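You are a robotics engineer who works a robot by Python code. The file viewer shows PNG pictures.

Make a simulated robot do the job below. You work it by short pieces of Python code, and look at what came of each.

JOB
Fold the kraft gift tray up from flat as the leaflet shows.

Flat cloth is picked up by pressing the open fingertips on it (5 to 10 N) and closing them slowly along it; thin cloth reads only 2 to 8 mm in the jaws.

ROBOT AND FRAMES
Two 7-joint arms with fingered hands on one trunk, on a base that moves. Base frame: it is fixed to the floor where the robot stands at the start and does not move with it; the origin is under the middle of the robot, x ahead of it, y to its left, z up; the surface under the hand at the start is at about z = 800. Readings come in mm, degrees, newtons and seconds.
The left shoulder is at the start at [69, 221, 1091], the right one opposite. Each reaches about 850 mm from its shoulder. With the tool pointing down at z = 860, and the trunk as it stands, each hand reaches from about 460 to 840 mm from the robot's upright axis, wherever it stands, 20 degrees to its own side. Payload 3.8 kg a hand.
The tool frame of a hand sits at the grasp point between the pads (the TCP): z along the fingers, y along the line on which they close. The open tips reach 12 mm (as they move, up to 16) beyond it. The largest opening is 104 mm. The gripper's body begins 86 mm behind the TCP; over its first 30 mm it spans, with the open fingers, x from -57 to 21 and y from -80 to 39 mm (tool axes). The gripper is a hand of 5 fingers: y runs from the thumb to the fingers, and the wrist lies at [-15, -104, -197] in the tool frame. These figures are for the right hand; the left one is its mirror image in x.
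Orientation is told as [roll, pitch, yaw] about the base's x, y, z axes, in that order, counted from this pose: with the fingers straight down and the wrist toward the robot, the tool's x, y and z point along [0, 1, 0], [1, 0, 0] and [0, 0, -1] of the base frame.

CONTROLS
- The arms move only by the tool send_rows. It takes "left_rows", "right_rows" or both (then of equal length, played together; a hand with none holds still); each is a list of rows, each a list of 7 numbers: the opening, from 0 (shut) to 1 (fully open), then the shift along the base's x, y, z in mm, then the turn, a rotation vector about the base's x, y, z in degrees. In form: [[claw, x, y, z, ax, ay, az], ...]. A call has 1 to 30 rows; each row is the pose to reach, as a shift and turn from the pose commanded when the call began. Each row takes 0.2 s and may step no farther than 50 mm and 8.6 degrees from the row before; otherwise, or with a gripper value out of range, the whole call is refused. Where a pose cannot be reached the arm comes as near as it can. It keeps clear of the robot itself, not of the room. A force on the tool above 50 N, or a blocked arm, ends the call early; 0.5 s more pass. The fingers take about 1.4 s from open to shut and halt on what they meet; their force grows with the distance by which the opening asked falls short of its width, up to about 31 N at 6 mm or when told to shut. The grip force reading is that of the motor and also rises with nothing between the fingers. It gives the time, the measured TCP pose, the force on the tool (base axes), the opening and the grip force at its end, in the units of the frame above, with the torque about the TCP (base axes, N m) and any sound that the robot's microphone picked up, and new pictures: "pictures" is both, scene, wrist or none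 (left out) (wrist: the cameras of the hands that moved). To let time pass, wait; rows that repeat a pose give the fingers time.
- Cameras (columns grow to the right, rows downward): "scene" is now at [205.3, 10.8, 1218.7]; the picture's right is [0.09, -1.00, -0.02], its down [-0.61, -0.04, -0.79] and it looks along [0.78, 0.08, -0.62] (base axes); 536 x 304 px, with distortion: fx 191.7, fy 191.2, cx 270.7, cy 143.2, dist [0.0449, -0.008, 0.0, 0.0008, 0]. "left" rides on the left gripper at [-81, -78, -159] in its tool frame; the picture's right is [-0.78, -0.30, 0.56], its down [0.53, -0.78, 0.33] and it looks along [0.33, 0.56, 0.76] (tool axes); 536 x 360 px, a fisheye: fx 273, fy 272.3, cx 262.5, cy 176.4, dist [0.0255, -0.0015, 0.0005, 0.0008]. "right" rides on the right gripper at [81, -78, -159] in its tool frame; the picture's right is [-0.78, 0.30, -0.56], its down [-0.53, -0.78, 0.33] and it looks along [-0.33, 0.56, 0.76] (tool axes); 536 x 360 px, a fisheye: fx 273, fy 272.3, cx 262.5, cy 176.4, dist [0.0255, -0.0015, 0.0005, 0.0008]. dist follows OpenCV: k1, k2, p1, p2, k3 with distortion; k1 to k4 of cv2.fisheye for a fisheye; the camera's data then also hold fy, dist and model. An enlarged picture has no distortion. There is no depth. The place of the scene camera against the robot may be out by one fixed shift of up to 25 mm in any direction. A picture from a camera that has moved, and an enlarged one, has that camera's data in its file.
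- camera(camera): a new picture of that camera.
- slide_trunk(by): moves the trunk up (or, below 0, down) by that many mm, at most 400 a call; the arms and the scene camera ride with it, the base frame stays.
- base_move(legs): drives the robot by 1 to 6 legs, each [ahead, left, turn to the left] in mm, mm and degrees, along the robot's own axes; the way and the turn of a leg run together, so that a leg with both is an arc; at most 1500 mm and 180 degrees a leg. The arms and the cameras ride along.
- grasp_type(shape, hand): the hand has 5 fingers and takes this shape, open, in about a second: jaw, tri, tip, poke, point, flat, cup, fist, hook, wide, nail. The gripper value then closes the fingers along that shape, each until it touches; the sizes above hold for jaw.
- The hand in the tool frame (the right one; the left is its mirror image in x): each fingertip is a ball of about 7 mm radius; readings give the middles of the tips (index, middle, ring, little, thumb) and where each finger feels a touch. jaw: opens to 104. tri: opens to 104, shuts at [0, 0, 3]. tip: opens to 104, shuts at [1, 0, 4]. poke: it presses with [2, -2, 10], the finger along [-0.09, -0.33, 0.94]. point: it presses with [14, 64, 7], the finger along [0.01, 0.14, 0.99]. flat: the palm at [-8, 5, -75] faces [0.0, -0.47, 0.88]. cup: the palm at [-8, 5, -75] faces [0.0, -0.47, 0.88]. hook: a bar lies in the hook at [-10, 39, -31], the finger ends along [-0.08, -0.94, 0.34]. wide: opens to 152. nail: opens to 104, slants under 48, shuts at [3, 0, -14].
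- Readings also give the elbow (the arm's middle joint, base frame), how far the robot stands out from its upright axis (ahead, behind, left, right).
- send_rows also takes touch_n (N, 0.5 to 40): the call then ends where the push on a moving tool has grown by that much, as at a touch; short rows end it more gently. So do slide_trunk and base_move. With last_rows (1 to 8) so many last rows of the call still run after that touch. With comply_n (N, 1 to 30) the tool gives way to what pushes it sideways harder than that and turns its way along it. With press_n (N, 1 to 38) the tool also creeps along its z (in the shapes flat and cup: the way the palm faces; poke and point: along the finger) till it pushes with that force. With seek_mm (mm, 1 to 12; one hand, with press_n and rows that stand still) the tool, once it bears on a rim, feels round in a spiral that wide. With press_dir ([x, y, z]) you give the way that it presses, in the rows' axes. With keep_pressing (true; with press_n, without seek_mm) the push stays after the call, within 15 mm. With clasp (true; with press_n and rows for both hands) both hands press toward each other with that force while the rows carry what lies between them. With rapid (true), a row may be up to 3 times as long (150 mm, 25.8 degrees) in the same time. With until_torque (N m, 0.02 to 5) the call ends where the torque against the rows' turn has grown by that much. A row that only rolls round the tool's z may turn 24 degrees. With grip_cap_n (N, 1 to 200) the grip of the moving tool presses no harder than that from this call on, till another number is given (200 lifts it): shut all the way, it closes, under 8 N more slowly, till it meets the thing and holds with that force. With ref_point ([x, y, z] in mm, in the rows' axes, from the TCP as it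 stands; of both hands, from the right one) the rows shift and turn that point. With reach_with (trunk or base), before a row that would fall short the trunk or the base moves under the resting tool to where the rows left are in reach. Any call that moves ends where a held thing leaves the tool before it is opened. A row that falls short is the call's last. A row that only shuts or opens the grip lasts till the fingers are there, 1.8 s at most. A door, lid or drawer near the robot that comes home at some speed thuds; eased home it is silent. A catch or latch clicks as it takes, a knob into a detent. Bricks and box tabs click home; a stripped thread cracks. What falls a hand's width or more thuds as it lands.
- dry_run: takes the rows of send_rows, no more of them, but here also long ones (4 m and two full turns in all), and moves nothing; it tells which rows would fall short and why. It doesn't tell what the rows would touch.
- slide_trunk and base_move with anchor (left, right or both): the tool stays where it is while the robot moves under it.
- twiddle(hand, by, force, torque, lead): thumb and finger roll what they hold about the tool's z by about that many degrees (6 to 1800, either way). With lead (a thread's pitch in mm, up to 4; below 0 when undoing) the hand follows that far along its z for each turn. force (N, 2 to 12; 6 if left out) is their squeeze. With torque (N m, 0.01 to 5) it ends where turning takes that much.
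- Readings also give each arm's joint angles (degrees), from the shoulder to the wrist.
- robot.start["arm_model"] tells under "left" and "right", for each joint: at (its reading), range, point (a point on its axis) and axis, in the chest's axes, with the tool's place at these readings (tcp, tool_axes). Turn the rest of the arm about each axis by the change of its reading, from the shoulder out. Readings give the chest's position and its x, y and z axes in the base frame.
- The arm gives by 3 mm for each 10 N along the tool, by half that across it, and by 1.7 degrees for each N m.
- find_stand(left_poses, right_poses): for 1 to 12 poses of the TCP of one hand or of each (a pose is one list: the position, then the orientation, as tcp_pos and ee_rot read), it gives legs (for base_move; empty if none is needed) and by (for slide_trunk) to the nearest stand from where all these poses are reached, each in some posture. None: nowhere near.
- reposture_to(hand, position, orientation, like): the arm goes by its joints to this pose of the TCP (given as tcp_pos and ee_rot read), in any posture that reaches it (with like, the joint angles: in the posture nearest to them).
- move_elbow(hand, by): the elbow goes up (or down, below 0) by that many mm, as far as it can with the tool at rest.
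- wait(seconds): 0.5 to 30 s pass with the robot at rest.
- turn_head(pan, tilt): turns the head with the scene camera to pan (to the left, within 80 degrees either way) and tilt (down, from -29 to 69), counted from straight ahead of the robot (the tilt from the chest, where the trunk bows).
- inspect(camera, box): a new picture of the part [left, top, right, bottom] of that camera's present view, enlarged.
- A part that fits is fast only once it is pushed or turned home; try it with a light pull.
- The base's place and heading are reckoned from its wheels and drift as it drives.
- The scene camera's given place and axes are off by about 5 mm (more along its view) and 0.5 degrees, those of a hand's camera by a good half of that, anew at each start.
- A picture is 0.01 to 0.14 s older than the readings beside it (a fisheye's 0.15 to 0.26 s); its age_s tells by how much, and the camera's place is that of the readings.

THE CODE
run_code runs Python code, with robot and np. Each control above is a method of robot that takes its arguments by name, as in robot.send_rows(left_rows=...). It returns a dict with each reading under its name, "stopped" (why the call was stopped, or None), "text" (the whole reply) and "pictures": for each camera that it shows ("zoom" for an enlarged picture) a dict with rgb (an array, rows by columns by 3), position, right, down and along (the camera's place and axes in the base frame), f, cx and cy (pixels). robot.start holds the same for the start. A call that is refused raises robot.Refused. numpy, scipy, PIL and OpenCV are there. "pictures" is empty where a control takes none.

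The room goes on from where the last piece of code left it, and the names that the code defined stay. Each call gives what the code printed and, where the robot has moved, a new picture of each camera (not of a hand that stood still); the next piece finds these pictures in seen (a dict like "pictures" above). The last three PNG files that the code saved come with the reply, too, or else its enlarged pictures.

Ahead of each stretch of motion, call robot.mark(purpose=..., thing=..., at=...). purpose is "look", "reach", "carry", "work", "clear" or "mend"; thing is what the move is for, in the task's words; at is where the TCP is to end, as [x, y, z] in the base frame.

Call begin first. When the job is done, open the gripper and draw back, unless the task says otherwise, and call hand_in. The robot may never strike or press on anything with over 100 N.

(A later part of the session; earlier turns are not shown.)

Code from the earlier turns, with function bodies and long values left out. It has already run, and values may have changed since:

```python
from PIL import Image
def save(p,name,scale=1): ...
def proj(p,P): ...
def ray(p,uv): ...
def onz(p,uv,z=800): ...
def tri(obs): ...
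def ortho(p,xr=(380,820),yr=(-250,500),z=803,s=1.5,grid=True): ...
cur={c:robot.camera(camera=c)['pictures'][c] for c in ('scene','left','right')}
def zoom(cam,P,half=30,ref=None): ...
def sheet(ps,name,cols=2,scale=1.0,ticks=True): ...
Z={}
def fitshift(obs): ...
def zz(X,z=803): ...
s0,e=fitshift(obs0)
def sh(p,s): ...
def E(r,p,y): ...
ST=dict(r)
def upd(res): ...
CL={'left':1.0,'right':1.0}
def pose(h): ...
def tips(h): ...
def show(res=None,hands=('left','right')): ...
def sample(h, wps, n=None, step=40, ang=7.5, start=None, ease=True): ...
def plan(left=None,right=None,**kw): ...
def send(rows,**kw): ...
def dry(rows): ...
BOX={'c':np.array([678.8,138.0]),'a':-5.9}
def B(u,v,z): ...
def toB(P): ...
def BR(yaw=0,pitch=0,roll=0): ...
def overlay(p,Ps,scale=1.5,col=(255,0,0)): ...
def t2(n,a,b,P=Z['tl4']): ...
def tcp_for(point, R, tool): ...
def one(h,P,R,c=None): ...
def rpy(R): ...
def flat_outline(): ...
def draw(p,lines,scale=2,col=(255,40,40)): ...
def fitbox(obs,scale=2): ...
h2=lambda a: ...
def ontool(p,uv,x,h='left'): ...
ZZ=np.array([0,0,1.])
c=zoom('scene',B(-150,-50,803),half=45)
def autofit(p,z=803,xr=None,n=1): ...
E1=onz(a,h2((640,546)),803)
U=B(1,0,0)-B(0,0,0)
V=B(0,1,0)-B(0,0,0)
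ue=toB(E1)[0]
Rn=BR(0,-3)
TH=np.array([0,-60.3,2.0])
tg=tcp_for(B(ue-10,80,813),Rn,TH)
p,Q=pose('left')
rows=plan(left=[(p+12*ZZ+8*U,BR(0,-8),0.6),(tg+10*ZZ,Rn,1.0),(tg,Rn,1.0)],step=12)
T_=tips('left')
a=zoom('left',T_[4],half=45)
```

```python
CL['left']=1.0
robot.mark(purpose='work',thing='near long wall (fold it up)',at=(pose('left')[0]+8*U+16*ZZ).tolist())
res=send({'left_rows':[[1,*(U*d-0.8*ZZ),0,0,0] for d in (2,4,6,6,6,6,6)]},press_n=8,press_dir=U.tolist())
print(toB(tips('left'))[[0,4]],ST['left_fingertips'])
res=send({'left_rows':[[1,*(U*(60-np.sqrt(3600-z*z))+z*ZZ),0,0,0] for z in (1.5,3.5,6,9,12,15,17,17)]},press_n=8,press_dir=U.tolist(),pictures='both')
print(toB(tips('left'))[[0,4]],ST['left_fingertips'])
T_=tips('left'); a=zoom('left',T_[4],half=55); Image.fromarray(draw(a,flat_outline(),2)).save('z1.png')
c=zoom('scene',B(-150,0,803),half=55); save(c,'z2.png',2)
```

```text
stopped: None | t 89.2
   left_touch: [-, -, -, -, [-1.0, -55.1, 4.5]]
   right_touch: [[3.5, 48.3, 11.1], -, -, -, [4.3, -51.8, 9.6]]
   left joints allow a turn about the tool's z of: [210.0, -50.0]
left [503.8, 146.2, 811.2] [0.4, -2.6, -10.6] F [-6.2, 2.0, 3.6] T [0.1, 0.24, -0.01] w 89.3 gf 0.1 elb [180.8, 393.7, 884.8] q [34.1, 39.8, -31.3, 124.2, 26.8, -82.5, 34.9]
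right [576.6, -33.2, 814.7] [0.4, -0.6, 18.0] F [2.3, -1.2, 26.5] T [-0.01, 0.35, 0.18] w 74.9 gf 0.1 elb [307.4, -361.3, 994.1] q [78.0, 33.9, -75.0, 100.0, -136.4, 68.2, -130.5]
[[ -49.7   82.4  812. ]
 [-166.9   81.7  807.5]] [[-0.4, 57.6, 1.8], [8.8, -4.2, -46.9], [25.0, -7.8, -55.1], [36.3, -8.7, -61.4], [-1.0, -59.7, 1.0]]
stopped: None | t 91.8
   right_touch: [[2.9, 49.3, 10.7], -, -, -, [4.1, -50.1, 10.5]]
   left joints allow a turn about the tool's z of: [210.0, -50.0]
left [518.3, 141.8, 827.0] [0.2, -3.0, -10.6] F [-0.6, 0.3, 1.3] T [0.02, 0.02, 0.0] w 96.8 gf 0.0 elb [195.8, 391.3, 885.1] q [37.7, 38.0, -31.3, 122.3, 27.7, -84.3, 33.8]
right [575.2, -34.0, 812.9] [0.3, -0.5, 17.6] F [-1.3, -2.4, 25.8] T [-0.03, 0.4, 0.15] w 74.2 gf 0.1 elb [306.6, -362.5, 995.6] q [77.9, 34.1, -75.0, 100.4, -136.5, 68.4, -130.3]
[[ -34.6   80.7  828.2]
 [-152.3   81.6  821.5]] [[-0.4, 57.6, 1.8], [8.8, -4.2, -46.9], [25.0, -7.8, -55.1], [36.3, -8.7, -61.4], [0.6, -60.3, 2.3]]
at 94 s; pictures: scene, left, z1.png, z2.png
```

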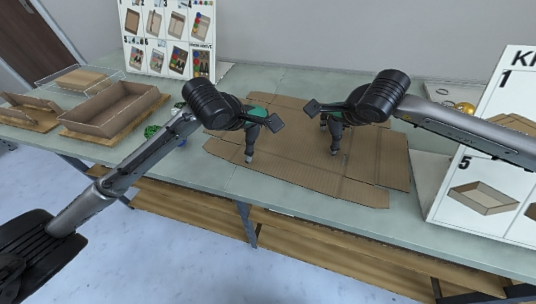

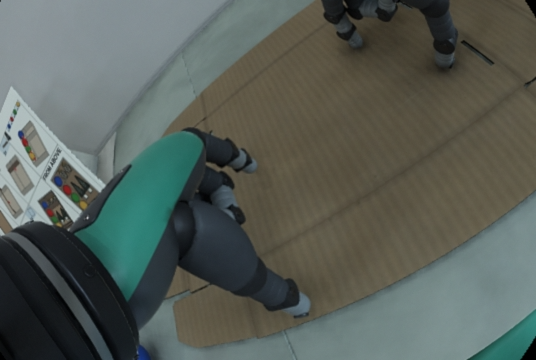

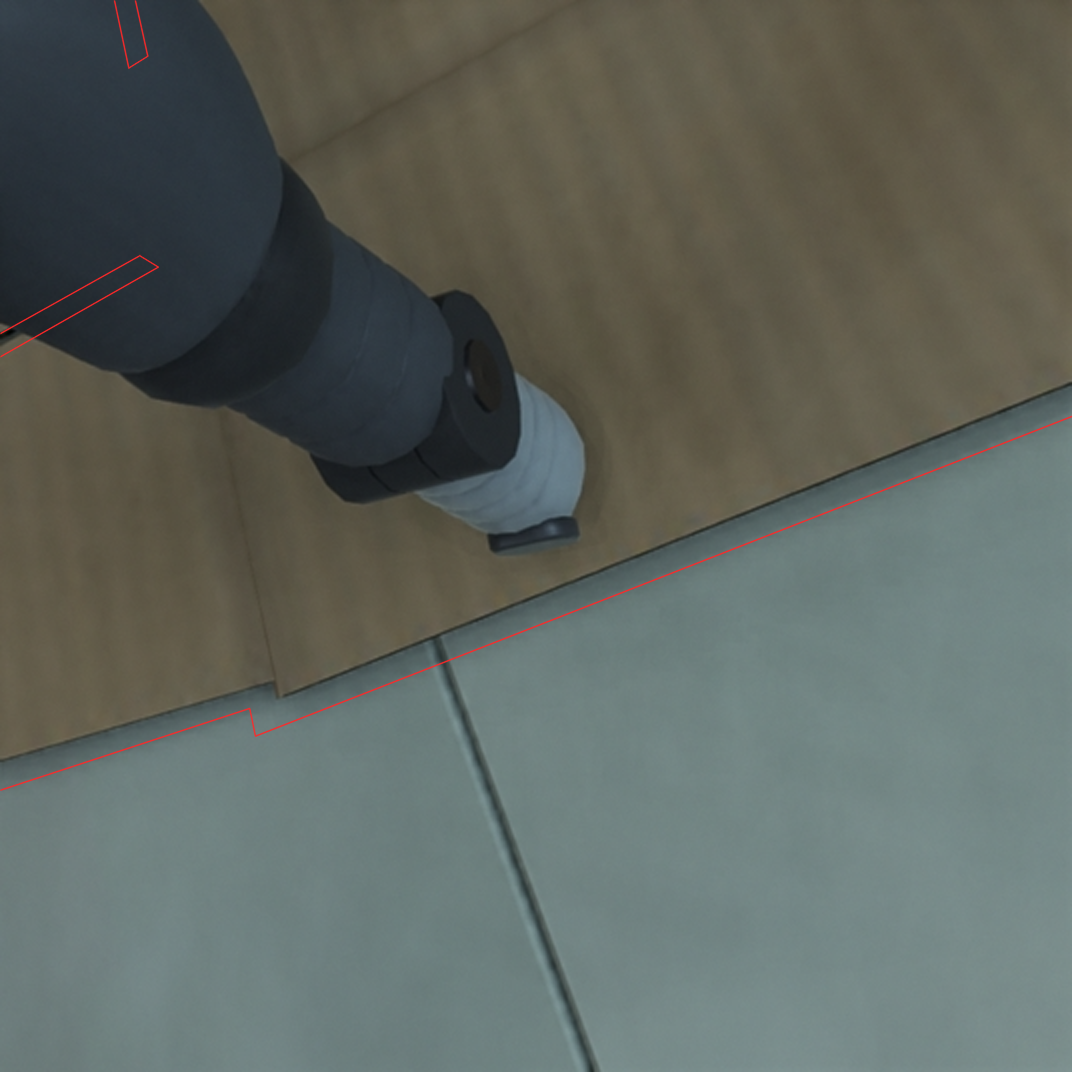

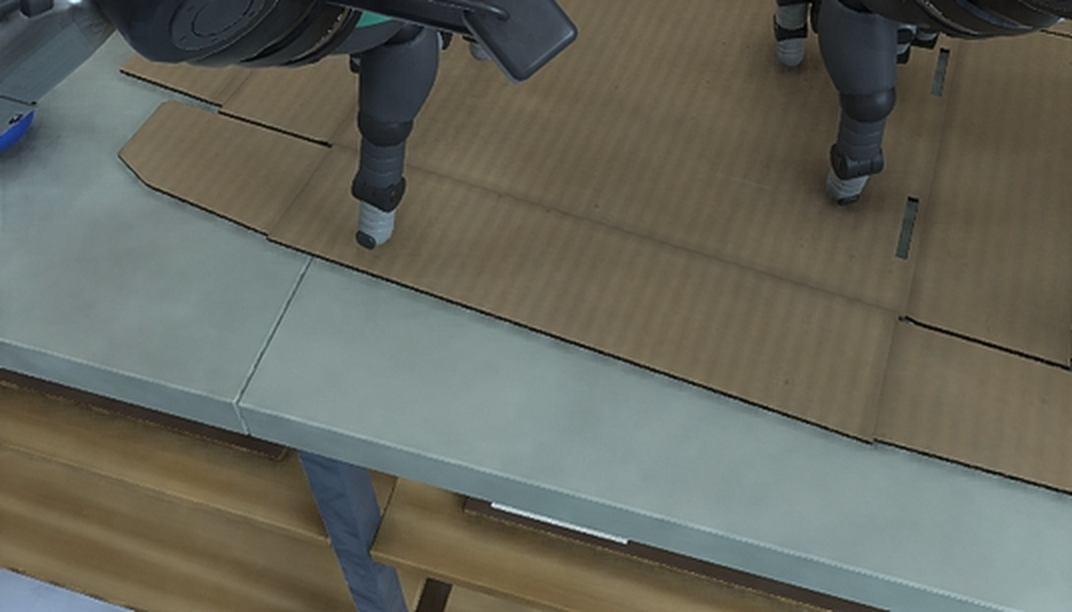

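```python
for k,v in seen.items(): cur[k]=v
cs=sh(c,s0)
for n,uv in (('cutL',(331,146)),('wallL',(267,238)),('cutR',(901,318)),('wallR',(873,442)),('slot',(897,257)),('earL',(119,154)),('innL',(121,70))): print(n,toB(onz(cs,h2(uv),803)))
for n,uv in (('wallL',(279,697)),('edge',(600,572)),('edge',(1070,385)),('crease',(370,113))): print(n,toB(onz(a,h2(uv),803)))
print(tri([(cs,h2((267,238))),(a,h2((279,697)))]))
e=zoom('scene',B(-165,-120,803),half=25); save(e,'z1.png',2)
```

```text
cutL [-101.  134.  803.]
wallL [-161.7  134.6  803. ]
cutR [-103.9 -139.5  803. ]
wallR [-164.5 -137.8  803. ]
slot [ -72.7 -133.2  803. ]
earL [-142.4  231.3  803. ]
innL [-91.6 266.9 803. ]
wallL [-162.1  131.1  803. ]
edge [-162.4   83.3  803. ]
edge [-162.5   26.8  803. ]
crease [-100.2   93.8  803. ]
(array([460. , 206.7, 801.3]), [1.378090126957603, 1.3780901269576769])
at 96 s; pictures: z1.png
```

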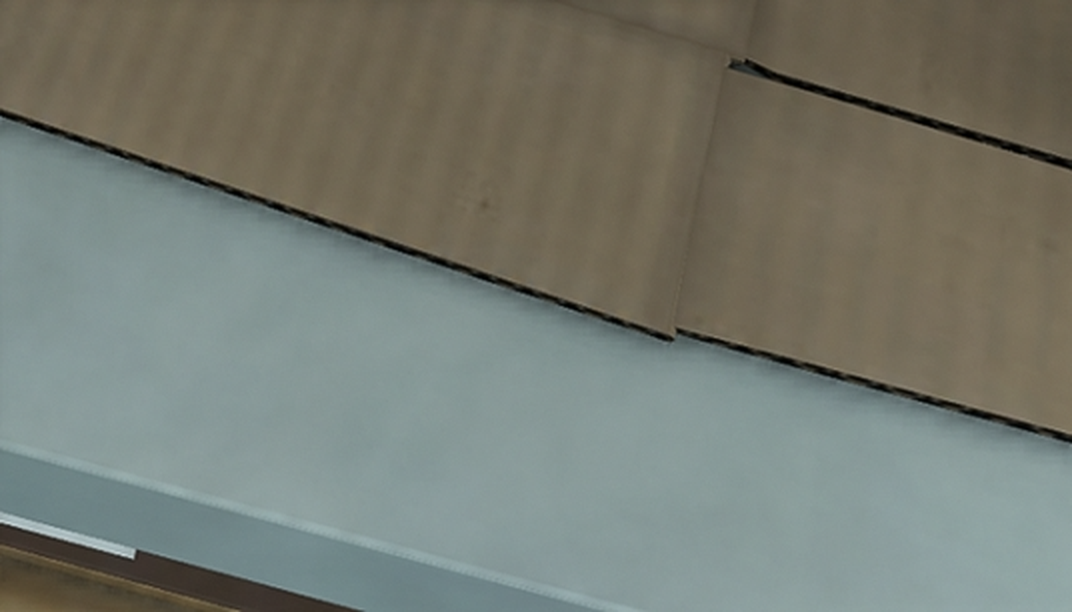

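```python
BOX['c']=BOX['c']+(1.5*U-2*V)[:2]; BOX['a']-=0.5
U=B(1,0,0)-B(0,0,0); V=B(0,1,0)-B(0,0,0)
pR,QR=pose('right'); stR=(pR+[0,0,-10],E(0.3,0.2,17.7))
Rn=BR(0,-3.5)
tg=tcp_for(B(-172,193,811),Rn,TH)
robot.mark(purpose='mend',thing='near long wall (lift it by its ear), tray floor (hold nearer)',at=tg.tolist())
pL,_=pose('left')
CL['right']=0.72
wR=[(pR+[0,0,9]+4*V,BR(28),0.72),(B(-3,-22,823),BR(28),0.72),(B(-3,-12,816),BR(28),0.72)]
wL=[(tg+14*ZZ-10*V,Rn,1.0),(tg,Rn,1.0)]
n=max(len(sample('left',wL,step=25)),len(sample('right',wR,start=stR,step=20)))
rows={'left_rows':sample('left',wL,n=n,step=25),'right_rows':sample('right',wR,n=n,start=stR,step=20)}
dry(rows); send(rows)
robot.mark(purpose='work',thing='tray floor (hold it down)',at=B(-3,-12,812).tolist())
res=send({'right_rows':[[0.72,0,0,-3,0,0,0]]*6},press_n=32,keep_pressing=True)
cur['left']=robot.camera(camera='left')['pictures']['left']
print(toB(tips('left'))[[0,4]])
T_=tips('left'); a=zoom('left',T_[4],half=55); Image.fromarray(draw(a,flat_outline(),2)).save('z1.png')
```

```text
rows [6, 6] every row is in reach
left fingertips at the last pose, as now bent (base frame): [[579.0, 243.0, 818.0], [517.0, 263.0, 864.0], [517.0, 281.0, 872.0], [518.0, 292.0, 877.0], [464.0, 267.0, 812.0]]
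right fingertips at the last pose, as now bent (base frame): [[631.0, 43.0, 807.0], [588.0, 21.0, 858.0], [589.0, 5.0, 867.0], [592.0, -7.0, 873.0], [546.0, 18.0, 808.0]]
stopped: None | t 99.6
   right_touch: [[3.1, 49.3, 11.3], -, -, -, [4.4, -50.6, 10.4]]
   left joints allow a turn about the tool's z of: [200.0, -70.0]
   right joints allow a turn about the tool's z of: [100.0, -30.0]
left [522.7, 254.3, 817.3] [0.0, -3.3, -10.9] F [0.1, 0.3, 0.0] T [-0.01, -0.01, -0.02] w 96.8 gf 0.1 elb [138.0, 447.6, 919.5] q [24.6, 53.0, -14.6, 120.6, 42.8, -71.2, 23.6]
right [587.2, 30.6, 813.3] [0.0, -0.2, 16.6] F [-0.6, -0.3, 2.5] T [-0.01, -0.04, -0.05] w 75.8 gf 0.1 elb [331.8, -304.3, 993.3] q [80.4, 21.6, -77.0, 90.9, -138.9, 71.0, -126.8]
stopped: None | t 101.5
   right_touch: [[3.6, 49.0, 10.9], -, -, -, [3.0, -52.5, 11.0]]
   right joints allow a turn about the tool's z of: [100.0, -30.0]
left [520.1, 253.2, 818.7] [0.0, -3.4, -11.0] F [-0.7, 0.4, -0.4] T [0.01, 0.0, 0.0] w 96.8 gf 0.0 elb [137.9, 449.1, 922.1] q [24.5, 53.0, -14.6, 120.6, 42.8, -71.1, 23.7]
right [587.9, 32.2, 814.1] [0.2, -0.3, 16.6] F [-0.2, -3.7, 33.3] T [-0.08, 0.58, -0.09] w 75.8 gf 0.0 elb [334.2, -302.3, 994.0] q [80.3, 21.2, -77.0, 89.8, -138.7, 70.4, -127.0]
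[[ -56.6  191.6  820.3]
 [-174.2  192.4  812.8]]
at 103 s; pictures: scene, right, left, z1.png
```

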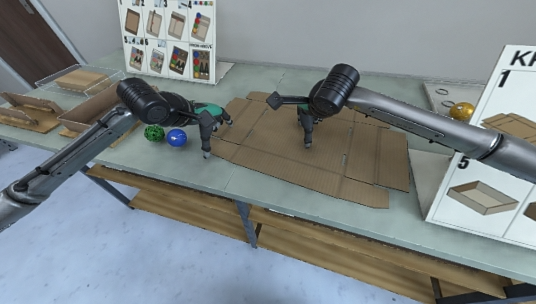

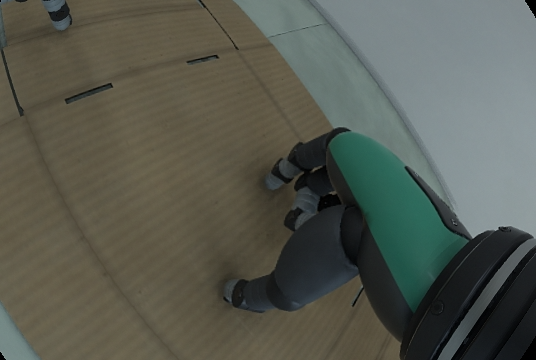

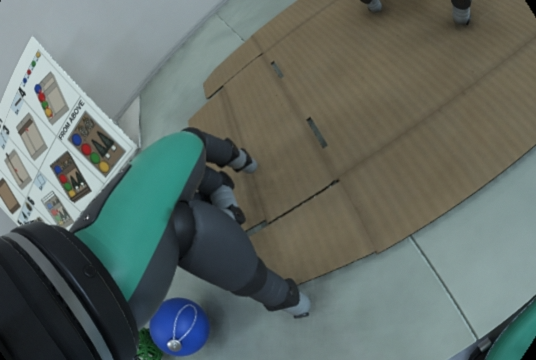

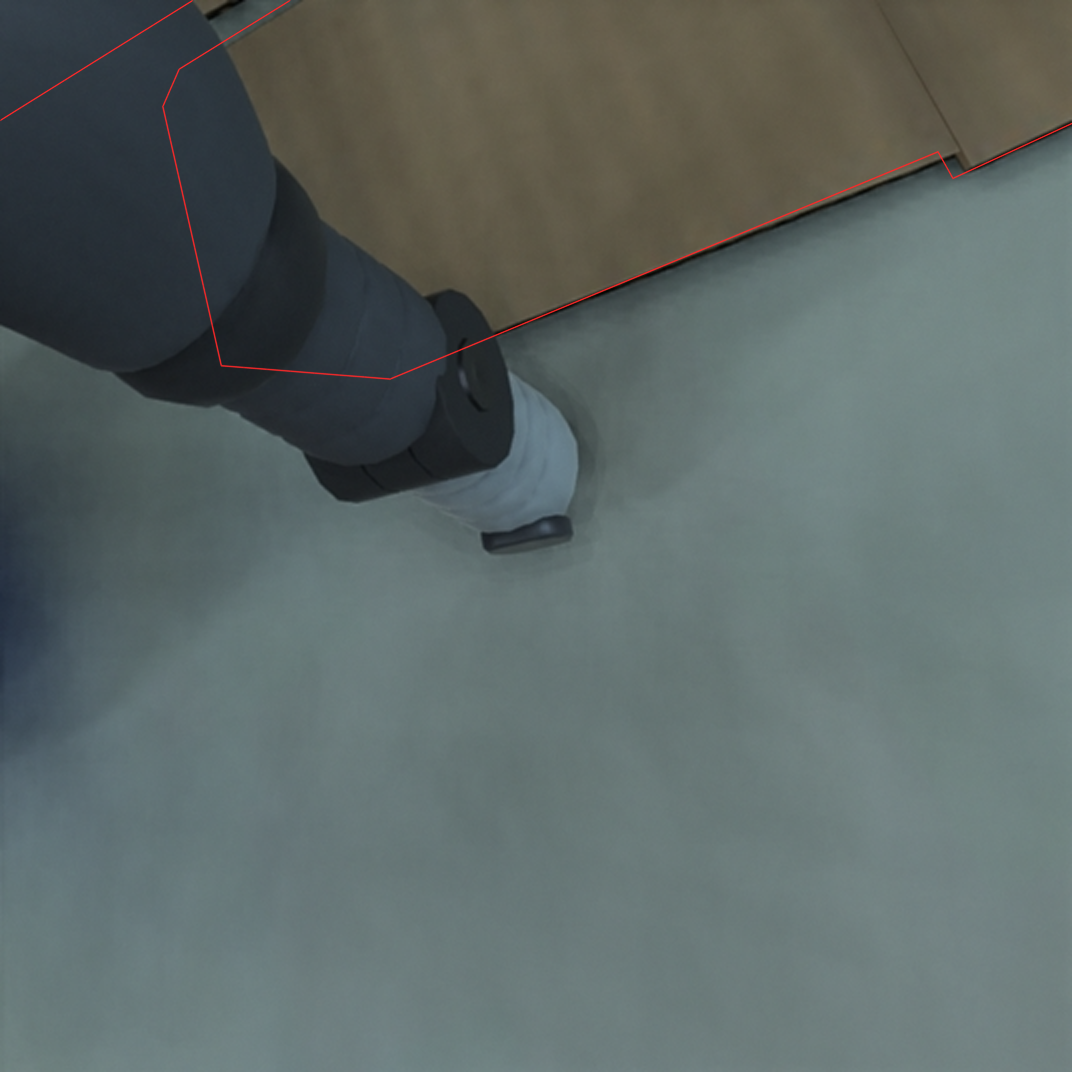

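```python
robot.mark(purpose='reach',thing='ear of the near long wall',at=(pose('left')[0]+9*U-7*ZZ).tolist())
res=send({'left_rows':[[1,*(U*du+ZZ*dz),0,0,0] for du,dz in ((1,-4),(2,-7),(2,-8),(4,-8),(6,-8),(8,-8),(9,-8))]},press_n=6,press_dir=[0,0,-1])
print(toB(tips('left'))[[0,4]],ST['left_fingertips'])
F=np.array(ST['left_force']); print(F@U,F@V,F[2])
```

```text
stopped: None | t 105.8
   left_touch: [-, -, -, -, [-0.3, -61.9, 7.0]]
   right_touch: [[2.8, 50.7, 11.3], -, -, -, [3.4, -50.9, 10.3]]
   left joints allow a turn about the tool's z of: [190.0, -70.0]
left [527.7, 253.3, 809.2] [0.0, -2.8, -11.0] F [-2.9, 1.3, 7.3] T [0.07, 0.41, -0.02] w 91.4 gf 0.1 elb [139.9, 442.2, 917.9] q [26.2, 51.5, -16.5, 118.1, 41.9, -70.9, 22.6]
right [587.4, 31.8, 814.2] [0.3, 0.0, 16.8] F [0.7, -3.6, 30.7] T [-0.16, 0.75, 0.05] w 76.8 gf 0.1 elb [334.2, -302.3, 994.0] q [80.4, 21.2, -77.0, 89.7, -138.4, 70.4, -127.4]
[[ -49.1  193.2  810.2]
 [-167.8  193.6  805. ]] [[-0.4, 57.6, 1.8], [8.8, -4.2, -46.9], [25.0, -7.8, -55.1], [36.3, -8.7, -61.4], [0.3, -61.2, 1.2]]
-3.0964828481509294 0.7153977712478977 7.3
at 106 s; pictures: scene, left
```

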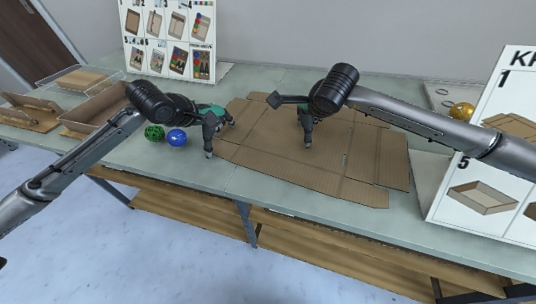

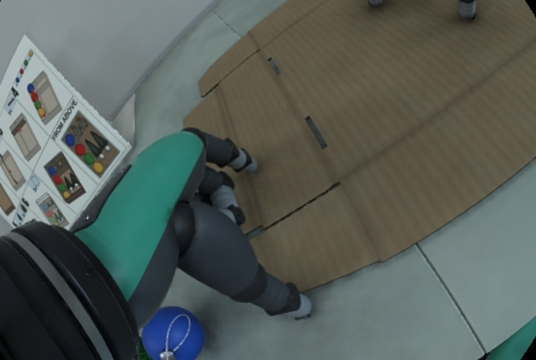

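```python
robot.mark(purpose='work',thing='near long wall (fold it up by its ear)',at=(pose('left')[0]+16*U+38*ZZ).tolist())
res=send({'left_rows':[[1,*(U*du),0,0,0] for du in (3,6,8,8,8)]})
print(toB(tips('left'))[[0,4]],ST['left_fingertips']); F=np.array(ST['left_force']); print(F@U,F@V,F[2])
pth=[(0,0,5),(0,0,11),(0.6,-0.5,18),(2,-1.5,25),(4.5,-2,32),(7.5,-2.5,38),(10,-3,42)]
res=send({'left_rows':[[1,*(U*du+V*dv+ZZ*dz),0,0,0] for du,dv,dz in pth]},press_n=7,press_dir=U.tolist(),pictures='both')
print(toB(tips('left'))[[0,4]],ST['left_fingertips']); F=np.array(ST['left_force']); print(F@U,F@V,F[2])
T_=tips('left'); a=zoom('left',T_[4],half=70); Image.fromarray(draw(a,flat_outline(),2)).save('z1.png')
c=zoom('scene',B(-150,100,803),half=45); save(c,'z2.png',2)
```

```text
stopped: None | t 108.6
   left_touch: [-, -, -, -, [-2.1, -63.2, 5.1]]
   right_touch: [[3.7, 50.4, 10.8], -, -, -, [2.9, -51.2, 10.8]]
   left joints allow a turn about the tool's z of: [190.0, -70.0]
left [533.0, 251.0, 808.6] [-0.1, -2.6, -11.1] F [-7.4, 1.8, 7.4] T [0.12, 0.54, 0.0] w 88.7 gf 0.0 elb [152.4, 438.0, 910.6] q [28.2, 50.2, -17.8, 116.3, 41.7, -71.5, 21.9]
right [587.8, 32.1, 814.9] [0.3, -0.2, 16.7] F [0.5, -4.3, 32.0] T [-0.15, 0.69, 0.1] w 73.1 gf 0.1 elb [336.4, -297.9, 992.3] q [80.3, 21.0, -77.1, 89.5, -138.6, 70.2, -127.4]
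[[ -43.5  191.9  809.4]
 [-163.4  192.9  805.5]] [[-0.4, 57.6, 1.8], [8.8, -4.2, -46.9], [25.0, -7.8, -55.1], [36.3, -8.7, -61.4], [0.7, -62.4, 0.3]]
-7.60832098806756 0.3368259825579656 7.4
stopped: None | t 110.8
   right_touch: [[2.7, 48.9, 10.5], -, -, -, [2.6, -52.6, 10.6]]
   left joints allow a turn about the tool's z of: [190.0, -140.0]
left [551.2, 243.6, 848.0] [0.0, -3.5, -11.0] F [-0.4, 0.1, -0.6] T [0.0, 0.0, -0.01] w 94.8 gf 0.0 elb [176.9, 433.7, 919.4] q [35.7, 48.3, -18.8, 115.2, 43.2, -76.5, 21.7]
right [588.9, 30.6, 813.7] [0.4, -0.3, 16.8] F [-0.8, -5.0, 31.9] T [-0.1, 0.58, 0.11] w 75.8 gf 0.1 elb [335.0, -302.5, 992.6] q [80.3, 21.3, -77.1, 89.9, -138.7, 70.2, -127.2]
[[ -24.2  188.2  849.7]
 [-141.5  189.1  843.1]] [[-0.4, 57.6, 1.8], [8.8, -4.2, -46.9], [25.0, -7.8, -55.1], [36.3, -8.7, -61.4], [0.7, -59.9, 1.2]]
-0.41178261004967215 0.020858620775747738 -0.6
at 113 s; pictures: scene, right, left, z1.png, z2.png
```

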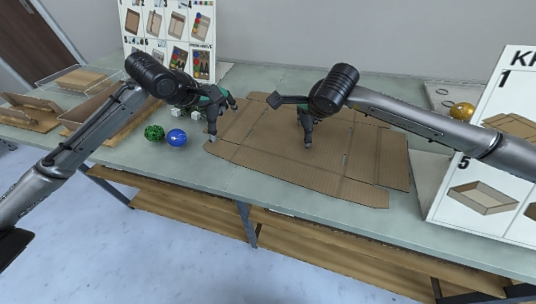

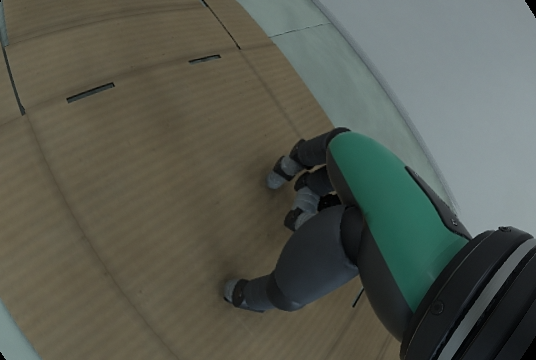

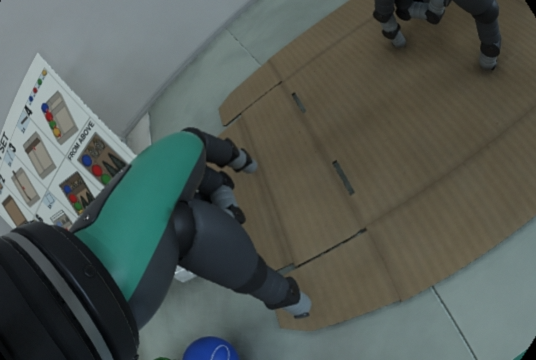

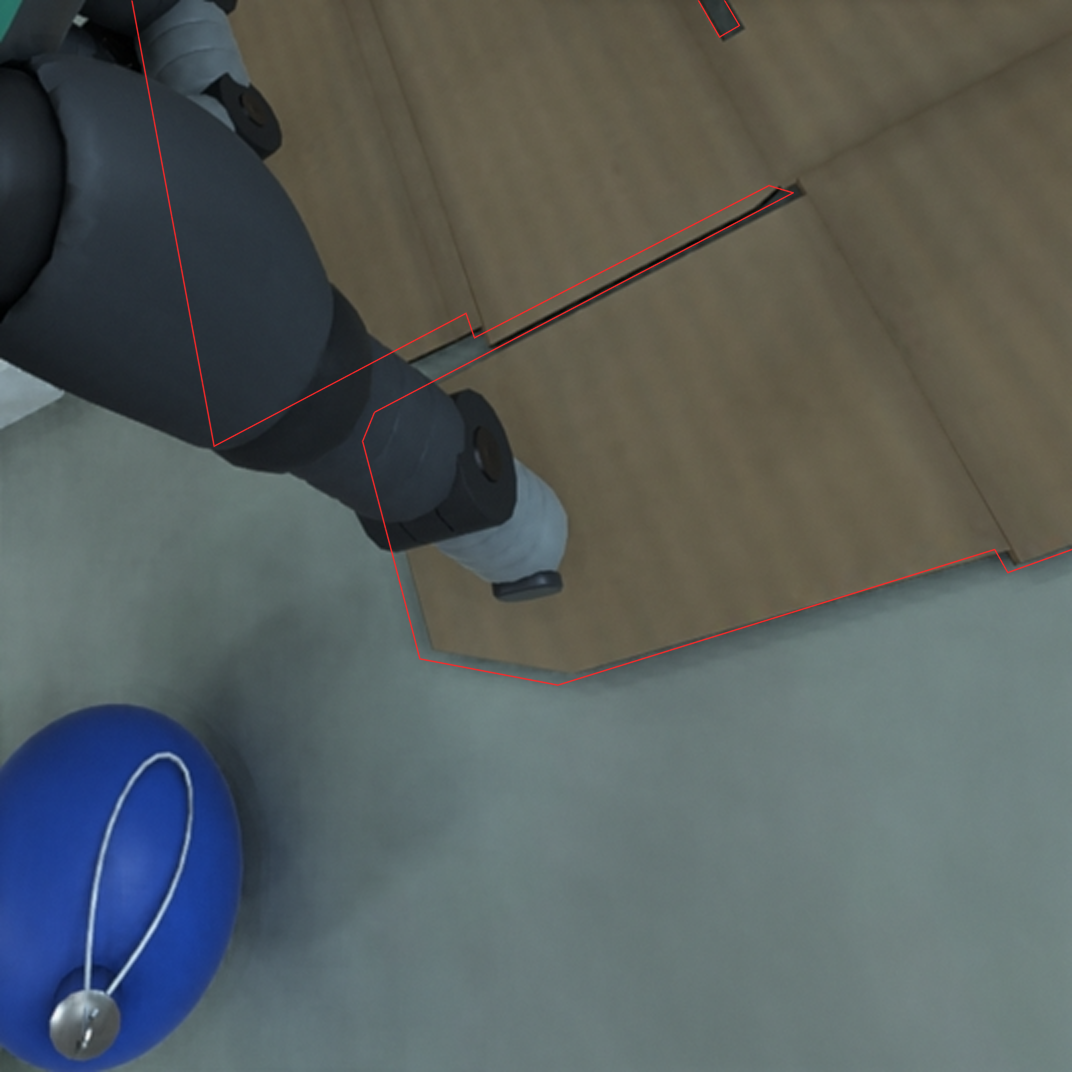

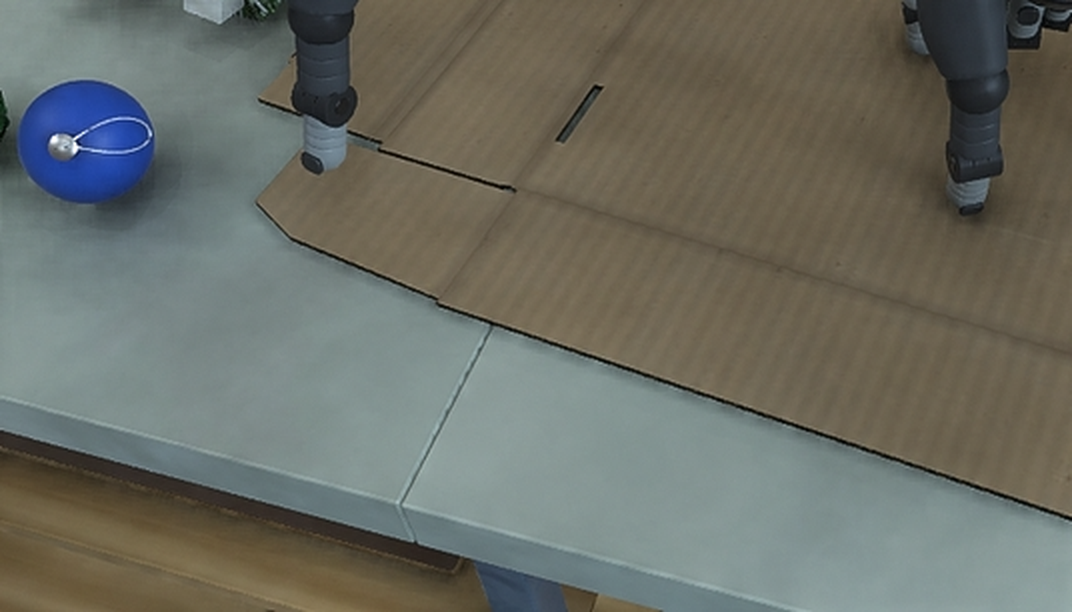

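```python
for k,v in seen.items(): cur[k]=v
for n,uv in (('wallL',(1018,563)),('cut',(805,194))): print(n,toB(onz(a,h2(uv),803)))
def thumb_rows(h,pts,tool,start=None,claw=None):
    # pts: (world point, Rot) for the tool-frame point 'tool'
    p0,Q0=start or pose(h)
    return [[CL[h] if claw is None else claw,*(tcp_for(P,R,tool)-p0),*np.degrees((R*Q0.inv()).as_rotvec())] for P,R in pts]
pts_=[(B(-171,108,808),BR(0,-3))]+[(B(-171,108,808+i),BR(0,-3-7*i)) for i in range(1,7)]+[(B(-160,108,845),BR(0,-45)),(B(-125,108,855),BR(0,-40)),(B(-95,108,850),BR(0,-35))]
dry({'left_rows':thumb_rows('left',pts_,TH)})
```

```text
wallL [-164.4  134.1  803. ]
cut [-106.2  134.3  803. ]
rows [10] every row is in reach
left fingertips at the last pose, as now bent (base frame): [[620.0, 150.0, 916.0], [544.0, 173.0, 921.0], [541.0, 191.0, 926.0], [539.0, 203.0, 930.0], [525.0, 169.0, 850.0]]
at 116 s; pictures: scene
```

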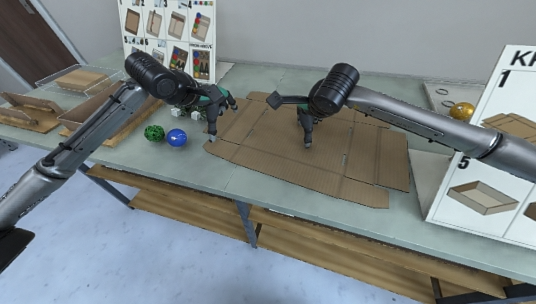

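```python
Rn=BR(0,-3)
tg=tcp_for(B(-173.5,108,810),Rn,TH)
robot.mark(purpose='mend',thing='near long wall (roll the thumb under its edge)',at=tg.tolist())
rows=plan(left=[(tg+12*ZZ+8*V,Rn,1.0),(tg,Rn,1.0)],step=25); send(rows)
print(toB(tips('left'))[[0,4]])
t=toB(tips('left'))[4]; dz=805.3-t[2]-1.0; du=-170.5-t[0]
res=send({'left_rows':[[1,*(U*a_+ZZ*b_),0,0,0] for a_,b_ in ((0,dz*0.7),(du*0.5,dz),(du+2,dz),(du+5,dz),(du+8,dz),(du+8,dz),(du+8,dz))]})
print(toB(tips('left'))[[0,4]],ST['left_fingertips']); F=np.array(ST['left_force']); print(F@U,F@V,F[2])
```

```text
stopped: None | t 118.1
   right_touch: [[2.8, 48.5, 11.2], -, -, -, [2.8, -51.7, 11.5]]
   left joints allow a turn about the tool's z of: [210.0, -80.0]
left [505.8, 169.6, 815.7] [0.0, -3.0, -11.2] F [0.2, -0.8, -0.4] T [-0.01, 0.0, -0.01] w 94.8 gf 0.1 elb [164.4, 411.9, 892.4] q [31.4, 43.6, -26.5, 124.8, 31.0, -79.6, 32.1]
right [588.8, 30.6, 813.8] [0.4, -0.2, 16.8] F [-0.3, -4.0, 33.2] T [-0.14, 0.65, 0.12] w 76.6 gf 0.0 elb [335.0, -302.5, 992.6] q [80.4, 21.2, -77.0, 89.8, -138.5, 70.3, -127.4]
[[ -54.5  106.7  816.9]
 [-171.8  107.9  811.4]]
stopped: None | t 120.3
   left_touch: [-, -, -, -, [-0.7, -58.8, 3.3]]
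   right_touch: [[2.3, 47.8, 11.3], -, -, -, [3.1, -51.0, 10.8]]
   left joints allow a turn about the tool's z of: [210.0, -60.0]
left [511.9, 170.3, 809.1] [-0.1, -2.7, -11.3] F [-8.5, 2.7, 4.9] T [0.1, 0.31, -0.04] w 91.0 gf 0.1 elb [173.2, 411.0, 890.0] q [32.3, 42.5, -27.4, 122.5, 30.8, -78.9, 31.3]
right [586.1, 31.6, 813.2] [0.3, -0.2, 16.8] F [-0.9, -4.3, 30.3] T [-0.13, 0.7, 0.06] w 71.8 gf 0.1 elb [335.0, -302.5, 992.6] q [80.3, 21.3, -77.1, 89.8, -138.6, 70.2, -127.4]
[[ -48.6  108.4  810. ]
 [-169.1  109.3  806.7]] [[-0.4, 57.6, 1.8], [8.8, -4.2, -46.9], [25.0, -7.8, -55.1], [36.3, -8.7, -61.4], [0.1, -62.9, -0.6]]
-8.861439388846339 1.0074184621083662 4.9
at 121 s; pictures: scene, left
```

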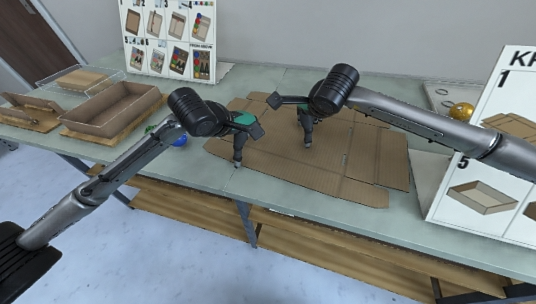

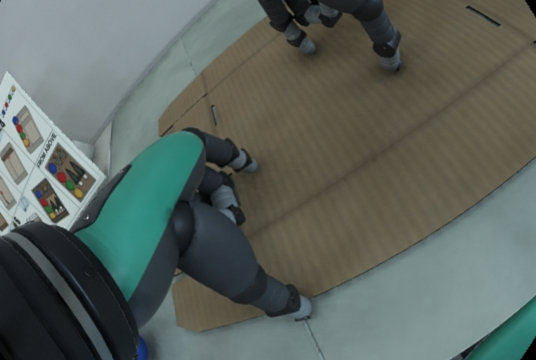

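```python
ref=tips('left')[4]-pose('left')[0]
sched=[(0,0.8,7),(0,2.2,14),(0,3.8,21),(0,5.4,28),(0.3,7,35),(0.6,9,42),(1.4,13,42),(2.6,18,42),(4.4,23,42),(4.4,23,42),(4.4,23,42)]
robot.mark(purpose='work',thing='near long wall (fold it up)',at=tcp_for(B(-165,108,828),BR(0,-45),TH).tolist())
res=send({'left_rows':[[1,*(U*du+ZZ*dz),*(-V*an)] for du,dz,an in sched]},ref_point=ref.tolist(),pictures='both')
print(toB(tips('left'))[[0,4]],ST['left_fingertips']); F=np.array(ST['left_force']); print(F@U,F@V,F[2])
T_=tips('left'); a=zoom('left',T_[4],half=70); Image.fromarray(draw(a,flat_outline(),2)).save('z1.png')
c=zoom('scene',B(-150,-50,803),half=55); save(c,'z2.png',2)
```

```text
stopped: None | t 124.9
   right_touch: [[3.8, 47.6, 11.0], -, -, -, [2.9, -50.9, 11.3]]
   left joints allow a turn about the tool's z of: [40.0, -50.0]
left [503.0, 171.9, 869.4] [0.1, -44.8, -11.6] F [-0.4, -0.3, 0.2] T [0.01, 0.02, 0.01] w 90.8 gf 0.1 elb [35.6, 410.5, 873.3] q [-4.7, 42.1, -10.5, 137.8, -12.5, -34.9, 47.8]
right [586.1, 31.8, 813.3] [0.4, -0.3, 16.8] F [-4.0, -4.6, 33.7] T [-0.13, 0.68, 0.1] w 72.8 gf 0.2 elb [335.0, -302.5, 992.6] q [80.2, 21.3, -77.1, 90.0, -138.6, 70.2, -127.3]
[[ -73.1  108.1  908.7]
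 [-156.6  108.4  826.8]] [[-0.4, 57.6, 1.8], [8.8, -4.2, -46.9], [25.0, -7.8, -55.1], [36.3, -8.7, -61.4], [-0.8, -59.3, 1.1]]
-0.3345242272386763 -0.3716093935711925 0.2
at 128 s; pictures: scene, left, z1.png, z2.png
```

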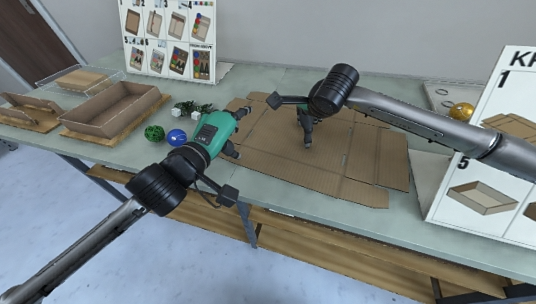

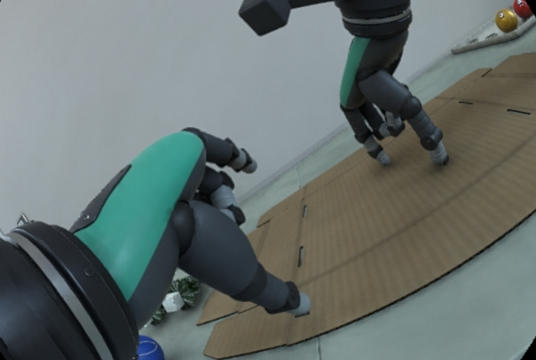

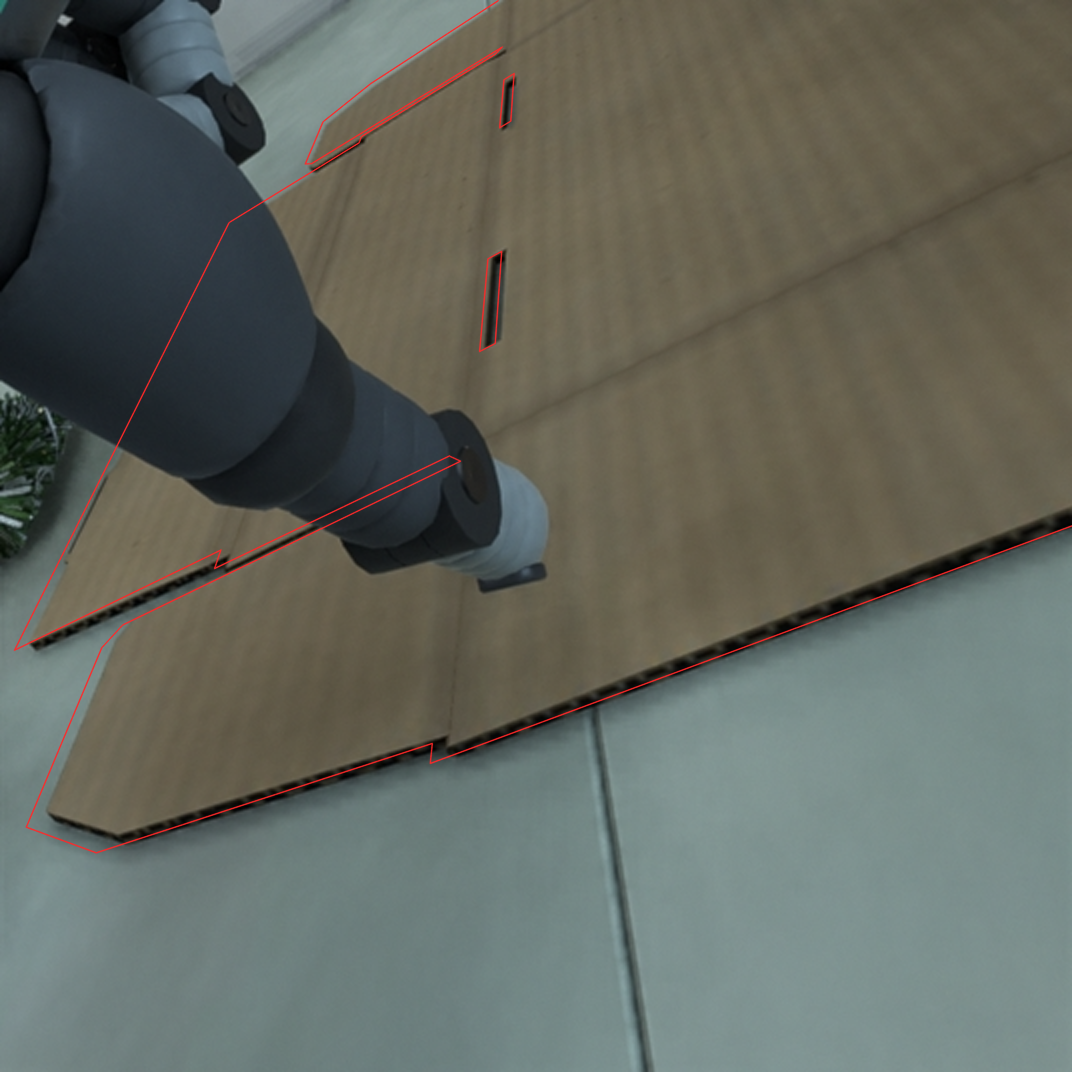

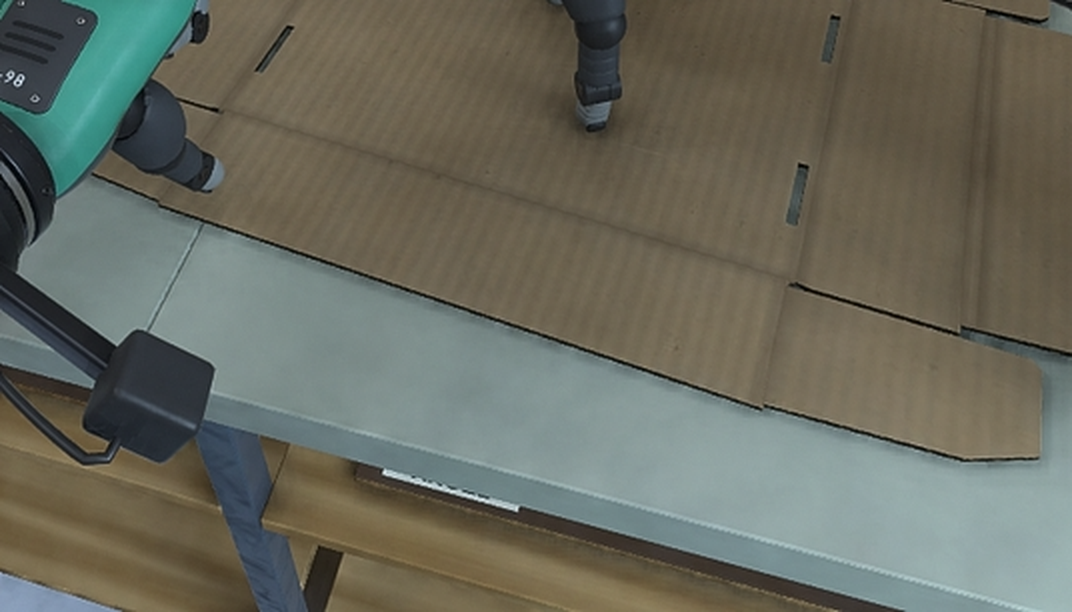

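```python
for k,v in seen.items(): cur[k]=v
cs=sh(c,s0)
Ept=np.array([onz(cs,h2(uv),800) for uv in ((230,396),(600,487),(1000,585))]); print(Ept)
e1=zoom('scene',[385,250,800],half=45); e2=zoom('scene',[365,-150,800],half=45); cur['right']=robot.camera(camera='right')['pictures']['right']
line=[np.array([[Ept[1][0]+0.0875*(y-Ept[1][1]),y,800] for y in (-400,0,500)])]
im=np.vstack([draw(sh(e1,s0),line+flat_outline(),2),draw(sh(e2,s0),line+flat_outline(),2)]); Image.fromarray(im).save('z1.png')
Image.fromarray(np.vstack([draw(cur['left'],line+flat_outline(),2),draw(cur['right'],line+flat_outline(),2)])).save('z2.png')
```

```text
[[ 375.6  146.4  800. ]
 [ 365.4   -0.9  800. ]
 [ 356.1 -137.8  800. ]]
at 131 s; pictures: z1.png, z2.png
```

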